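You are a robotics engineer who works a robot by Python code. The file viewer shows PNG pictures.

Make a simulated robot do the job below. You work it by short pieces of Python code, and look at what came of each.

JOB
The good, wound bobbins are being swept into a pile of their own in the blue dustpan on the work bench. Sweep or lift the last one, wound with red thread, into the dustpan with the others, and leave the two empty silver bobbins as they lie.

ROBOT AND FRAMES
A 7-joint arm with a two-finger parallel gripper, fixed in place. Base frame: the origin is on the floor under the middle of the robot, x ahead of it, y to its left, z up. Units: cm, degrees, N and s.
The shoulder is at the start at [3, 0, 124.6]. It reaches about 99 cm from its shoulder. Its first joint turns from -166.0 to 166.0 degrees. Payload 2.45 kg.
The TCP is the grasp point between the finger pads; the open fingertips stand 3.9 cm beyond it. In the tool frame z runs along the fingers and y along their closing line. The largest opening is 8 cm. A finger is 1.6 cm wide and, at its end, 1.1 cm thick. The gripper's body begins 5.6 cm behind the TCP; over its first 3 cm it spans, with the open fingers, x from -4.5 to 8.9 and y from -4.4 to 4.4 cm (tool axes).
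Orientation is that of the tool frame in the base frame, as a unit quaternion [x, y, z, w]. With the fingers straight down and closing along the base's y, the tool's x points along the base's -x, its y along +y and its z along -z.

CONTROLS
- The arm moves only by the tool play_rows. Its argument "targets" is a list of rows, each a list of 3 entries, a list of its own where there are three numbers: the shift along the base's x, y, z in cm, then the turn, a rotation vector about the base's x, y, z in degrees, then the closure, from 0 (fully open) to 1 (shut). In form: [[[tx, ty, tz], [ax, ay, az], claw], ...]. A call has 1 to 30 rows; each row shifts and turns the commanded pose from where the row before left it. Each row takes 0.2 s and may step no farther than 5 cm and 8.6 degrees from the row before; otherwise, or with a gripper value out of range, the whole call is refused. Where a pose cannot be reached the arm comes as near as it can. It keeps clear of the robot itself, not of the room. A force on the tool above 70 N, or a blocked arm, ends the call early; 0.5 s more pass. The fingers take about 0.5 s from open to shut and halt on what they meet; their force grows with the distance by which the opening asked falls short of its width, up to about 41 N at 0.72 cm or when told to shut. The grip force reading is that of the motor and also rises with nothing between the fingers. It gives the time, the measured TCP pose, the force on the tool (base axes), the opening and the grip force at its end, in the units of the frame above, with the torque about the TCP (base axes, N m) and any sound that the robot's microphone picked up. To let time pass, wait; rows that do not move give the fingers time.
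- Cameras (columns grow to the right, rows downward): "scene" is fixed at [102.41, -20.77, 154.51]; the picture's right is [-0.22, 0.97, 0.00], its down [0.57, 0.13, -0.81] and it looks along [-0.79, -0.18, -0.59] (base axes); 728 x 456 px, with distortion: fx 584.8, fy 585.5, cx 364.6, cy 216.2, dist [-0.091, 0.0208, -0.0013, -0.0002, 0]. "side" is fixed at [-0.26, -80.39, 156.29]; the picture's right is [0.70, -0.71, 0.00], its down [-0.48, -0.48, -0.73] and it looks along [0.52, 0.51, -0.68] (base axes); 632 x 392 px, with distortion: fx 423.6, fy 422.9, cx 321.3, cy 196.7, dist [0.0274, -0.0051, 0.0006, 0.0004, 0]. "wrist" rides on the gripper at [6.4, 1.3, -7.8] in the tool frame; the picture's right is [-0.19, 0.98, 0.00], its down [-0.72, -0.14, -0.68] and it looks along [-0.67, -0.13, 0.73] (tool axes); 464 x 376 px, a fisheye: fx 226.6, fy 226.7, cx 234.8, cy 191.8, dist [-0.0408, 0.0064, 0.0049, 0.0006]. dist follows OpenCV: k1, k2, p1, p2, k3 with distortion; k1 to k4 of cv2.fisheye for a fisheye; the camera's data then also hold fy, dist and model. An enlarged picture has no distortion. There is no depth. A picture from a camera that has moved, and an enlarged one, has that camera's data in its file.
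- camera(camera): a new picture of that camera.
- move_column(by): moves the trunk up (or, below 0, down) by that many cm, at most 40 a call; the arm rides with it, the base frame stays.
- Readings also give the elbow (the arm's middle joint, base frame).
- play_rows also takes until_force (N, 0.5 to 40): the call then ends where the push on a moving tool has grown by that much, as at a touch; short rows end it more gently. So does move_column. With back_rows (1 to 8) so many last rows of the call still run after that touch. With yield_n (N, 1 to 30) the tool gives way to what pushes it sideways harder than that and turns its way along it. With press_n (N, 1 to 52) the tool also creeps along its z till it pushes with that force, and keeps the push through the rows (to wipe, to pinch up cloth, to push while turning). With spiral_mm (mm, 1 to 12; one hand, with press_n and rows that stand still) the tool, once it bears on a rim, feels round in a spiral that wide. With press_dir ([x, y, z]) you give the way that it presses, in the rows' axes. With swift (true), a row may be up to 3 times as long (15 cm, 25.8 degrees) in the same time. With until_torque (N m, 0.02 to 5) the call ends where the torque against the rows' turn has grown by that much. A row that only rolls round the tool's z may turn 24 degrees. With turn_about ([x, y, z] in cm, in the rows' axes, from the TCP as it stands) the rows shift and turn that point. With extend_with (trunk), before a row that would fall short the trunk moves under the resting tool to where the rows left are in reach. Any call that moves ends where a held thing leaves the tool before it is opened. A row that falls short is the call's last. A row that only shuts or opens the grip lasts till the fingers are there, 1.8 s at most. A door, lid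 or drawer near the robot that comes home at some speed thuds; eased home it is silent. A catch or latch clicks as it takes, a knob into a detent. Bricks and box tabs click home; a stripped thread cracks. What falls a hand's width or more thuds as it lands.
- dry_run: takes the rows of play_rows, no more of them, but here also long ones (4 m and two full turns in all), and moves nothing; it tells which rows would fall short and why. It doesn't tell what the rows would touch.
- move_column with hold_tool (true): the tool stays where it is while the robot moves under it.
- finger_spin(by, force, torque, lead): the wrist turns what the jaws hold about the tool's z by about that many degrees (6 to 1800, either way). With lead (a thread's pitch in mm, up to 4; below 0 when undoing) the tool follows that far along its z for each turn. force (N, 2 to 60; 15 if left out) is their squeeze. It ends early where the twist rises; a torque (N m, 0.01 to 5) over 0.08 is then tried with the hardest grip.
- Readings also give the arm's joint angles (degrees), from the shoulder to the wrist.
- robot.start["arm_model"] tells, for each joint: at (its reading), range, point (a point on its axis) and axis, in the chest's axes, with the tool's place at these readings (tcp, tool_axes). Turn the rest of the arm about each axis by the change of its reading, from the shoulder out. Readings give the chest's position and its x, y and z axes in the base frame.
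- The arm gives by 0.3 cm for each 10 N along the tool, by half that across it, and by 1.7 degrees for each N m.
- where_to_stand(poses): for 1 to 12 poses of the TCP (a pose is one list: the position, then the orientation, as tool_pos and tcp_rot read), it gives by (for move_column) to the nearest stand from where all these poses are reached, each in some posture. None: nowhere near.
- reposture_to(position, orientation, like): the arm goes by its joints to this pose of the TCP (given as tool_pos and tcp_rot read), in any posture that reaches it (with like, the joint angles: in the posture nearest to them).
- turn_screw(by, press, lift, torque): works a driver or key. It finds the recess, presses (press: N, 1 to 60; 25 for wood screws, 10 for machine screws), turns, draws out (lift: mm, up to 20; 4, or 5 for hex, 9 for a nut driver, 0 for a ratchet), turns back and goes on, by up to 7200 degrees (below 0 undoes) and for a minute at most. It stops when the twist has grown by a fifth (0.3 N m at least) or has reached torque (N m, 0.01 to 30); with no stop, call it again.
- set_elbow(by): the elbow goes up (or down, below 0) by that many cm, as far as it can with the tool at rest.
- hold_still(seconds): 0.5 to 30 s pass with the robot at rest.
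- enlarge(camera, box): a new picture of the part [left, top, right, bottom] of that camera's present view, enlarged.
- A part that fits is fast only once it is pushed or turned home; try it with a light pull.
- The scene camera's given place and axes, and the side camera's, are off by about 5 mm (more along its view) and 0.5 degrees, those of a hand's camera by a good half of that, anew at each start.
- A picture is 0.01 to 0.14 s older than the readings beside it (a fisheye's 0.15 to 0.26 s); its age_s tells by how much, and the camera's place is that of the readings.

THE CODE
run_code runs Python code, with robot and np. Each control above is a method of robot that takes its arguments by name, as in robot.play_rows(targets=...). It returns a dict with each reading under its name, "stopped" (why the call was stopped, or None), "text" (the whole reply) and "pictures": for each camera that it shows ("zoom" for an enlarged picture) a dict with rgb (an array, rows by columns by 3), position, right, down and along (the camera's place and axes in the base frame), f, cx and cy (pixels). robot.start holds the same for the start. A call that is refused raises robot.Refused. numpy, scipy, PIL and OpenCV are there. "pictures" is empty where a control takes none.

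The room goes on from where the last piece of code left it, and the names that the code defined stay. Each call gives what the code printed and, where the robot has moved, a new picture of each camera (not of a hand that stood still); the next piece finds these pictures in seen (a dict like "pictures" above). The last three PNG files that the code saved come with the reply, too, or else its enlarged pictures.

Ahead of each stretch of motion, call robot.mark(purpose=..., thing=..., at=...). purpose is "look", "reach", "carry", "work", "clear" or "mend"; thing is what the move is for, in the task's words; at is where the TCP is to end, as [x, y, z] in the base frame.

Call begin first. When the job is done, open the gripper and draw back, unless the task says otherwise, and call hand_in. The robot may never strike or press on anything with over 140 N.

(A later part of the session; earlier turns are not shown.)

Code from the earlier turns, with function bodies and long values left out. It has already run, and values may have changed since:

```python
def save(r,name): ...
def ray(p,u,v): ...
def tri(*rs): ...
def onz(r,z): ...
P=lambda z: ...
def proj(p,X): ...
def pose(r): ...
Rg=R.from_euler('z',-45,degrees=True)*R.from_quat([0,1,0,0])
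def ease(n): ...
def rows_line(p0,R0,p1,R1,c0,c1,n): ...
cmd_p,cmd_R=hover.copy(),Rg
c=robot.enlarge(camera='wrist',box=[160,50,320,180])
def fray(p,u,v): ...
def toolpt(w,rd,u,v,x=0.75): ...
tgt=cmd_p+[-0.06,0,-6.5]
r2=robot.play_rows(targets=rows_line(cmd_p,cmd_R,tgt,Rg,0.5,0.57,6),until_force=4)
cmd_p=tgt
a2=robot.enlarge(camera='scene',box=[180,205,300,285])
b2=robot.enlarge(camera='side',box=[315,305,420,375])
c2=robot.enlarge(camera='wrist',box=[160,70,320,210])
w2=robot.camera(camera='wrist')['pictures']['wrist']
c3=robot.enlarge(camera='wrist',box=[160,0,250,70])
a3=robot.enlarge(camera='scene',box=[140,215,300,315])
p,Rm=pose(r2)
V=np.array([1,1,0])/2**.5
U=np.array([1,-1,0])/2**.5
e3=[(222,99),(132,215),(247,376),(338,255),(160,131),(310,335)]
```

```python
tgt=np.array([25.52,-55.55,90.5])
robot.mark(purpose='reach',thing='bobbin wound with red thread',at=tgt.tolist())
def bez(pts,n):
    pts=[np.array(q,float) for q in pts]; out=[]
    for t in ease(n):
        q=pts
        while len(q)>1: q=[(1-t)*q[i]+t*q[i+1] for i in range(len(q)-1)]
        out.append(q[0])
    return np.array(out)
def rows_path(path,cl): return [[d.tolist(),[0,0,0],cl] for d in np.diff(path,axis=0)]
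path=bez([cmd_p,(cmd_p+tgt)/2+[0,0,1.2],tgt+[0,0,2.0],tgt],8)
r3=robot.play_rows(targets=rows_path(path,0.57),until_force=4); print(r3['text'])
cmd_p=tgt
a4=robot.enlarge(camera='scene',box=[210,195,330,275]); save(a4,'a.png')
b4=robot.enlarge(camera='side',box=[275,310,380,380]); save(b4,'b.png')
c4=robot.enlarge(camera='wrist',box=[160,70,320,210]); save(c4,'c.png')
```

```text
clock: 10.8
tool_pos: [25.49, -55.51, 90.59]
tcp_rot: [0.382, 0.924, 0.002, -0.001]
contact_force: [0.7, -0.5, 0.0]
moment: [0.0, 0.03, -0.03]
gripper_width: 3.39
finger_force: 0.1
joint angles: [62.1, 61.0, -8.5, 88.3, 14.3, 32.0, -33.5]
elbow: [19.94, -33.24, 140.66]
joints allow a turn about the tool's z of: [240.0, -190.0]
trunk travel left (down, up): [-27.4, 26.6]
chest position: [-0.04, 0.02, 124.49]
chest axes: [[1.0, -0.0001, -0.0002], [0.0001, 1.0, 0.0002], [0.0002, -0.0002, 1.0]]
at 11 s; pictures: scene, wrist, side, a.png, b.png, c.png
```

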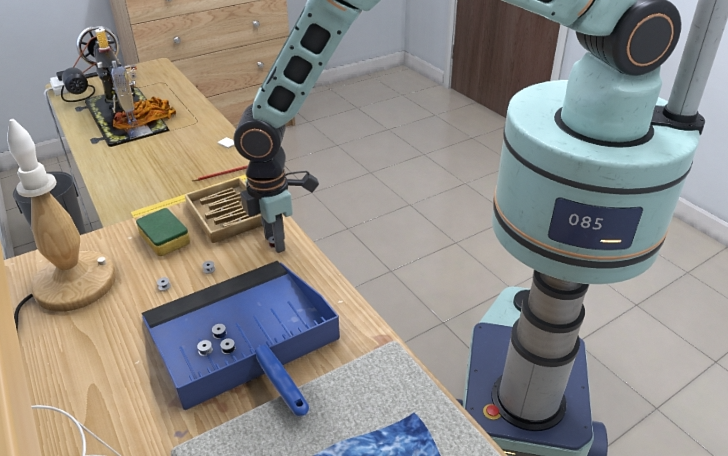

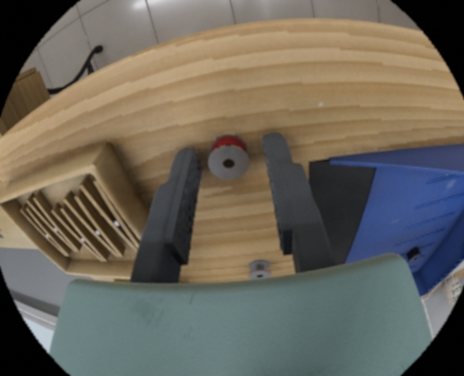

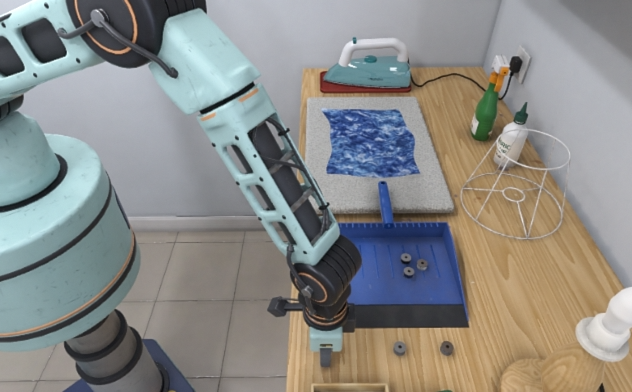

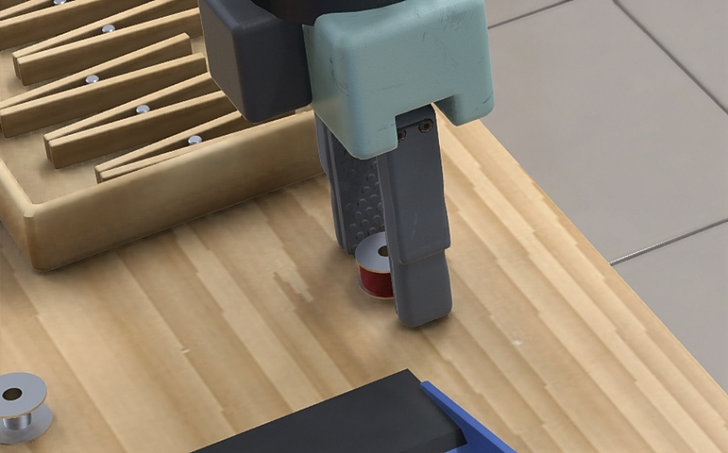

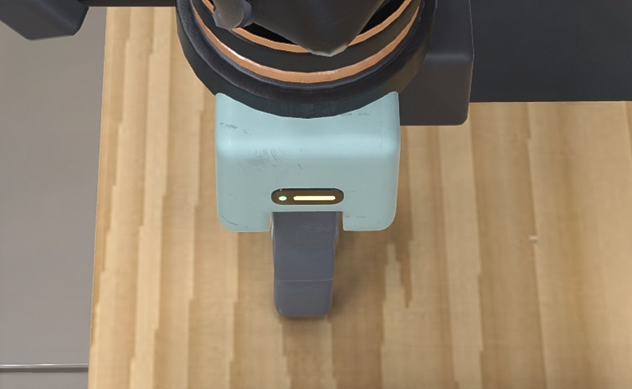

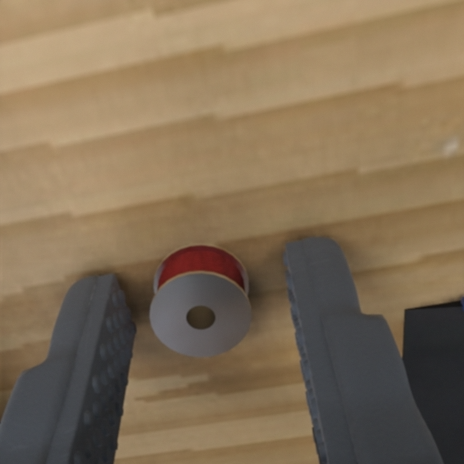

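```python
r4=robot.play_rows(targets=[[[0,0,0],[0,0,0],0.81]]); print(r4['text'])
a5=robot.enlarge(camera='scene',box=[210,195,330,275]); save(a5,'a.png')
c5=robot.enlarge(camera='wrist',box=[160,70,320,210]); save(c5,'c.png')
```

```text
clock: 12.2
tool_pos: [25.54, -55.56, 90.62]
tcp_rot: [0.382, 0.924, 0.002, -0.001]
contact_force: [-0.8, 0.2, 0.4]
mean force: [0.07, -0.05, 0.11]
moment: [-0.02, -0.01, 0.0]
gripper_width: 2.05
finger_force: 20.0
joint angles: [62.0, 61.0, -8.5, 88.2, 14.2, 32.2, -33.5]
elbow: [19.94, -33.24, 140.66]
joints allow a turn about the tool's z of: [240.0, -190.0]
trunk travel left (down, up): [-27.4, 26.6]
chest position: [-0.04, 0.02, 124.49]
chest axes: [[1.0, -0.0001, -0.0003], [0.0001, 1.0, 0.0002], [0.0003, -0.0002, 1.0]]
at 12 s; pictures: scene, wrist, side, a.png, c.png
```

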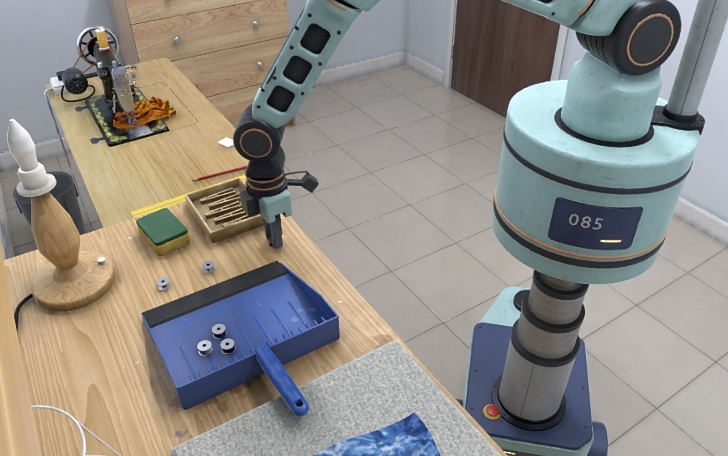

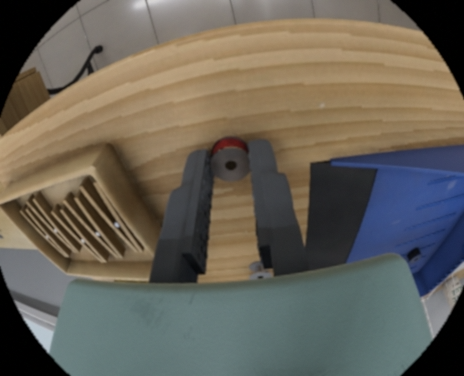

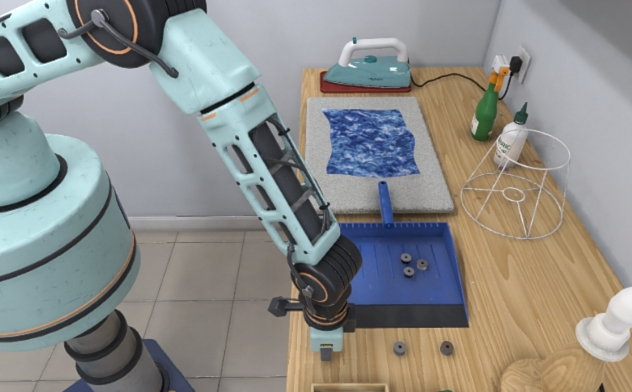

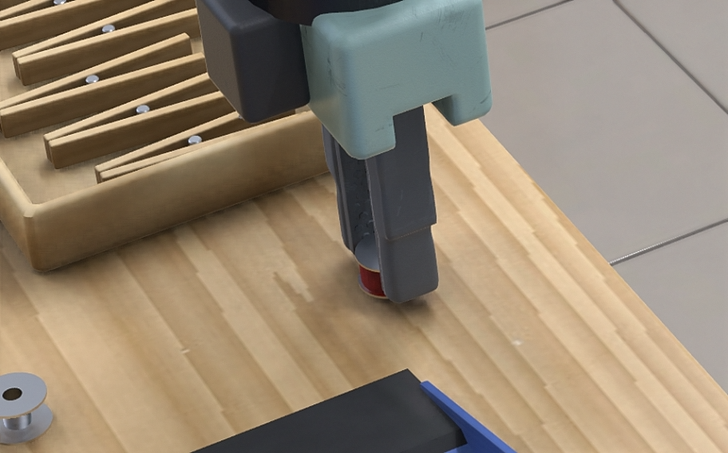

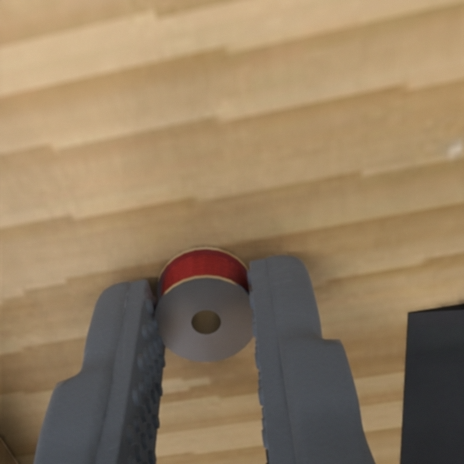

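```python
robot.mark(purpose='carry',thing='bobbin wound with red thread',at=[47.4,-53.15,91.0])
tgt=np.array([47.4,-53.15,91.9])
path=bez([cmd_p,cmd_p+[0,0,7.5],tgt+[0,0,6.5],tgt],13)
r5=robot.play_rows(targets=rows_path(path,0.81)); print(r5['text'])
cmd_p=tgt
a6=robot.enlarge(camera='scene',box=[170,280,310,375]); save(a6,'a.png')
b6=robot.enlarge(camera='side',box=[335,215,455,295]); save(b6,'b.png')
c6=robot.enlarge(camera='wrist',box=[150,90,320,240]); save(c6,'c.png')
```

```text
clock: 15.3
tool_pos: [47.37, -52.99, 92.11]
tcp_rot: [0.382, 0.924, 0.003, -0.001]
contact_force: [0.2, 0.0, 0.5]
moment: [-0.02, 0.01, 0.02]
gripper_width: 2.05
finger_force: 19.9
joint angles: [44.5, 69.5, -10.9, 64.3, 14.2, 47.6, -13.2]
elbow: [30.4, -28.28, 134.84]
joints allow a turn about the tool's z of: [210.0, -190.0]
trunk travel left (down, up): [-27.4, 26.6]
chest position: [-0.03, 0.02, 124.49]
chest axes: [[1.0, -0.0001, -0.0003], [0.0001, 1.0, 0.0001], [0.0003, -0.0001, 1.0]]
at 15 s; pictures: scene, wrist, side, a.png, b.png, c.png
```

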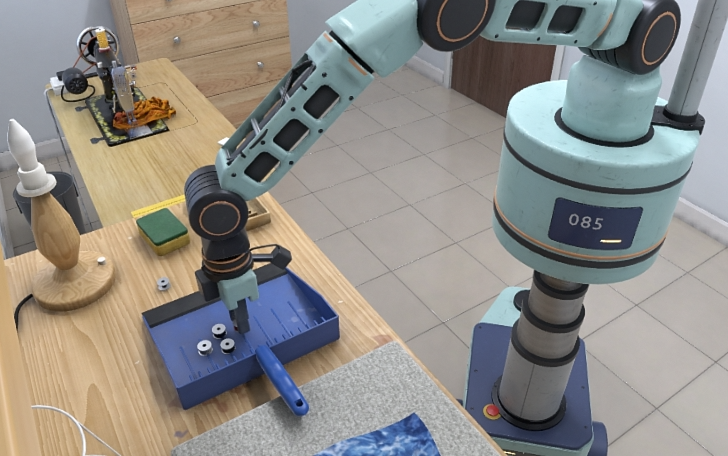

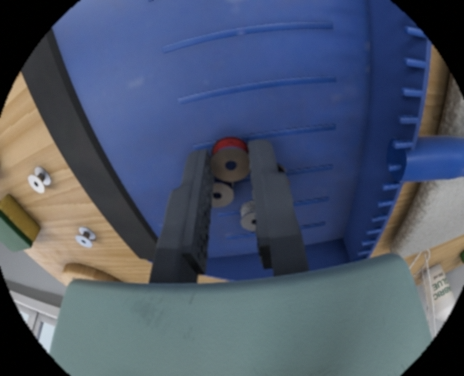

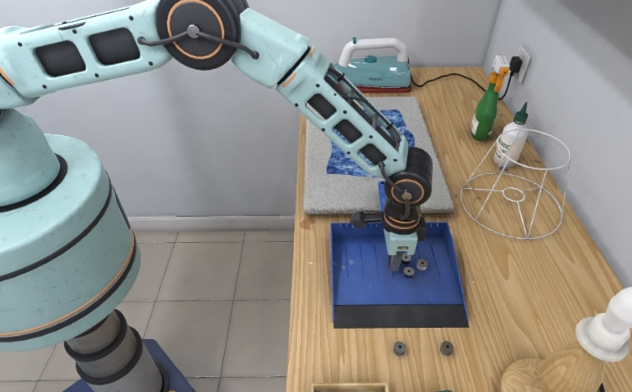

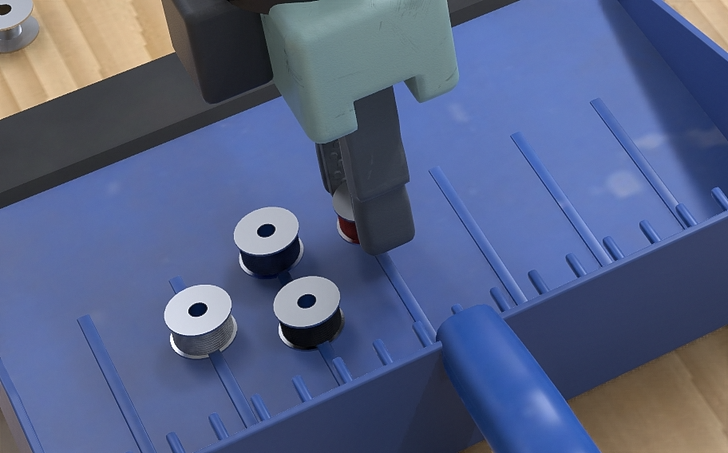

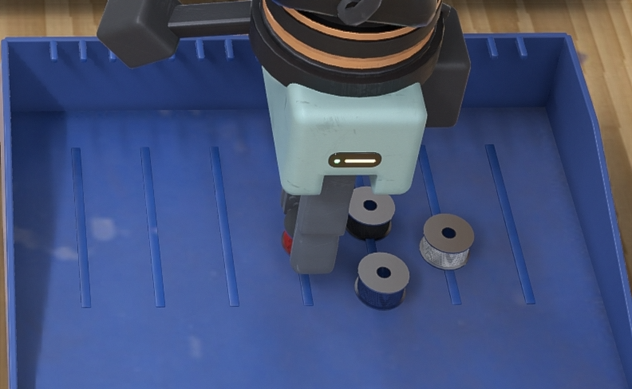

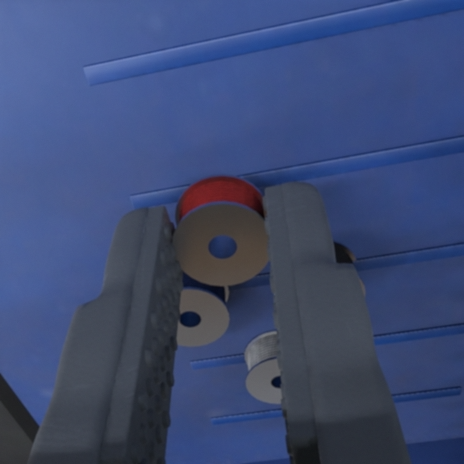

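```python
r6=robot.play_rows(targets=[[[0,0,-d],[0,0,0],0.81] for d in (0.35,0.35,0.2,0.15,0.1)],until_force=2.5); print(r6['text'])
a7=robot.enlarge(camera='scene',box=[180,290,300,370]); save(a7,'a.png')
c7=robot.enlarge(camera='wrist',box=[150,90,320,240]); save(c7,'c.png')
```

```text
clock: 16.6
tool_pos: [47.51, -53.07, 90.92]
tcp_rot: [0.382, 0.924, 0.002, -0.001]
contact_force: [0.4, -0.1, 0.6]
moment: [-0.02, 0.03, 0.0]
gripper_width: 2.05
finger_force: 20.5
joint angles: [44.6, 71.0, -10.8, 63.3, 14.2, 47.2, -13.1]
elbow: [30.94, -28.15, 134.02]
joints allow a turn about the tool's z of: [210.0, -190.0]
trunk travel left (down, up): [-27.4, 26.6]
chest position: [-0.03, 0.02, 124.49]
chest axes: [[1.0, -0.0001, -0.0003], [0.0001, 1.0, 0.0001], [0.0003, -0.0001, 1.0]]
at 17 s; pictures: scene, wrist, side, a.png, c.png
```

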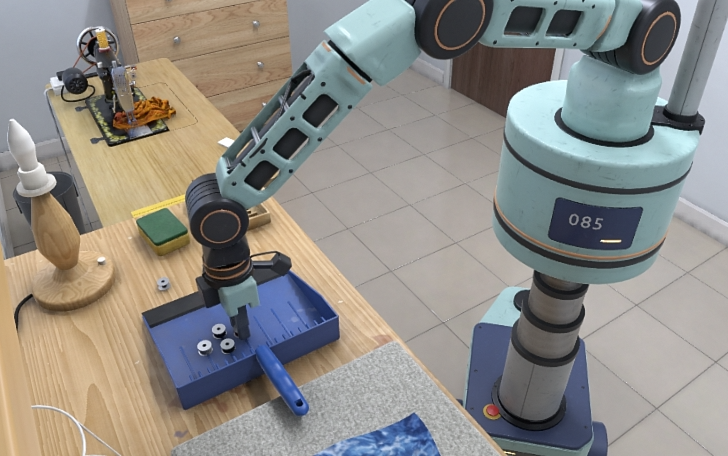

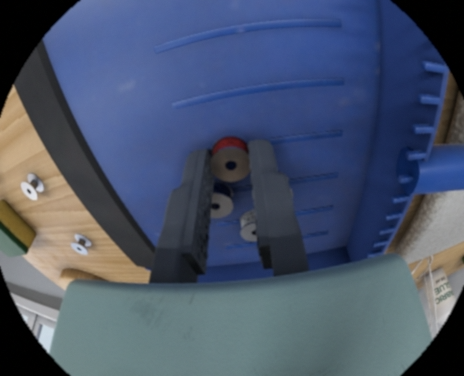

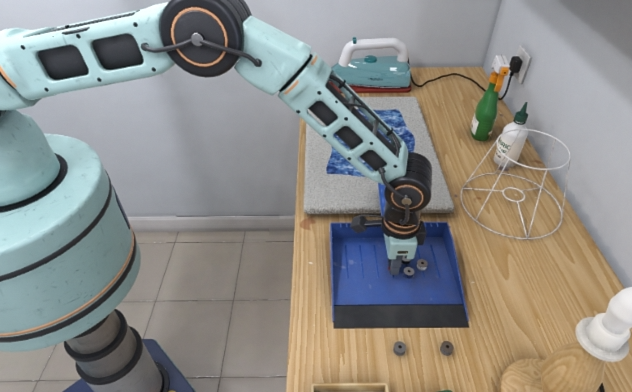

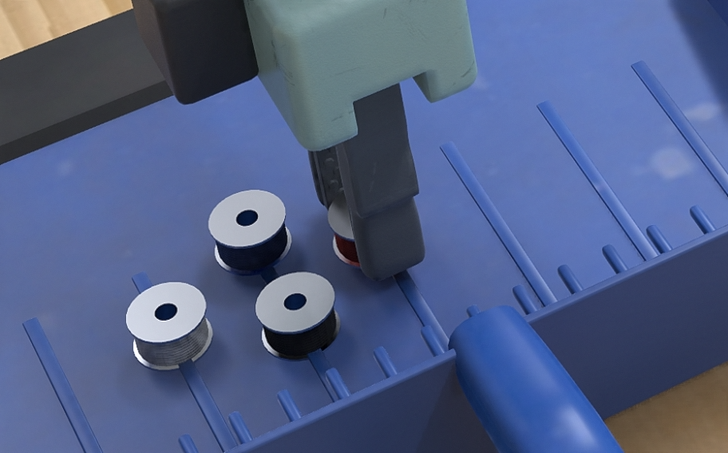

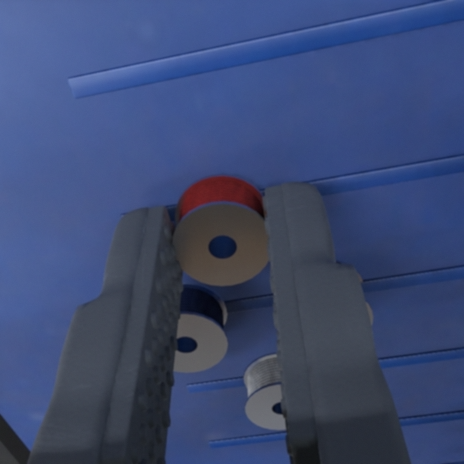

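```python
r7=robot.play_rows(targets=[[[0,0,-0.08],[0,0,0],0.81]]*2,until_force=2.0); print(r7['text'])
robot.mark(purpose='clear',thing='bobbin wound with red thread',at=[45.4,-51.1,106.6])
p0=np.zeros(3)
path=bez([p0,[0,0,6],[0,0,11],[-2,2,16]],8)
rows=[[[0,0,0],[0,0,0],0.62]]+[[d.tolist(),[0,0,0],0.62 if path[i][2]<4 else 0.0] for i,d in enumerate(np.diff(path,axis=0))]
r8=robot.play_rows(targets=rows); print(r8['text'])
a8=robot.enlarge(camera='scene',box=[130,250,350,420]); save(a8,'a.png')
b8=robot.enlarge(camera='side',box=[300,210,500,370]); save(b8,'b.png')
```

```text
clock: 17.6
tool_pos: [47.52, -53.02, 90.89]
tcp_rot: [0.382, 0.924, 0.003, -0.001]
contact_force: [-0.2, 0.1, 1.7]
moment: [-0.02, 0.02, 0.02]
gripper_width: 2.05
finger_force: 19.6
joint angles: [44.5, 71.0, -10.8, 63.3, 14.2, 47.2, -13.1]
elbow: [30.94, -28.15, 134.02]
joints allow a turn about the tool's z of: [210.0, -190.0]
trunk travel left (down, up): [-27.4, 26.6]
chest position: [-0.04, 0.03, 124.49]
chest axes: [[1.0, -0.0001, -0.0002], [0.0001, 1.0, 0.0001], [0.0002, -0.0001, 1.0]]
stopped in row 2: the force on the tool changed by as much as was asked; the commanded pose now lies on the row's line, as far along as the tool got
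clock: 20.4
tool_pos: [45.5, -51.2, 106.86]
tcp_rot: [0.382, 0.924, 0.002, 0.001]
contact_force: [0.3, 0.2, 0.1]
moment: [0.03, 0.03, 0.0]
gripper_width: 7.99
finger_force: 0.1
joint angles: [43.1, 52.2, -12.3, 75.5, 12.3, 53.6, -13.3]
elbow: [27.45, -24.13, 146.48]
joints allow a turn about the tool's z of: [210.0, -200.0]
trunk travel left (down, up): [-27.4, 26.6]
chest position: [-0.03, 0.03, 124.49]
chest axes: [[1.0, -0.0001, -0.0004], [0.0001, 1.0, 0.0001], [0.0004, -0.0001, 1.0]]
at 20 s; pictures: scene, wrist, side, a.png, b.png
```

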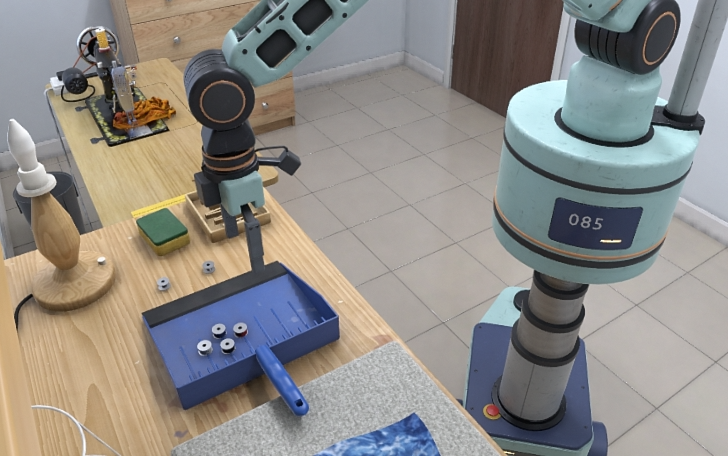

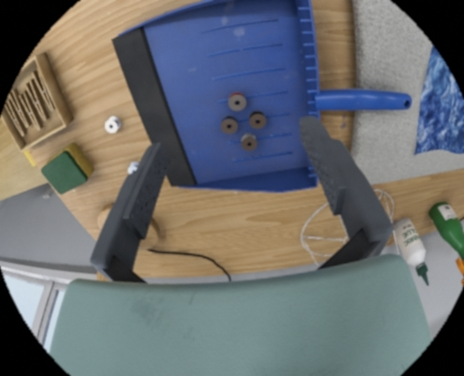

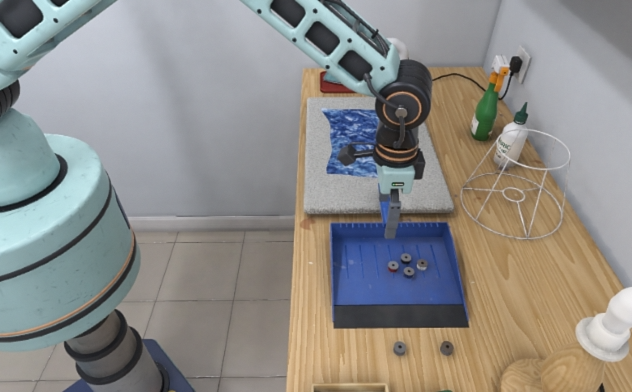

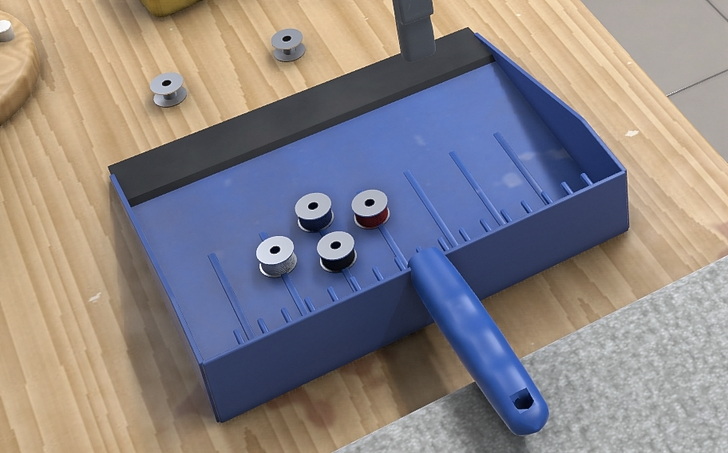

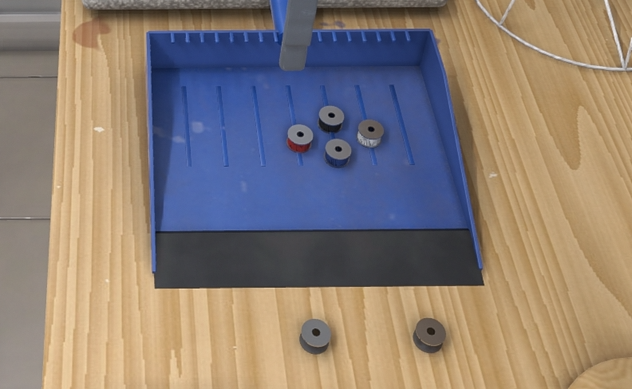

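Request:
hand_in()

```text
Handed in.
```

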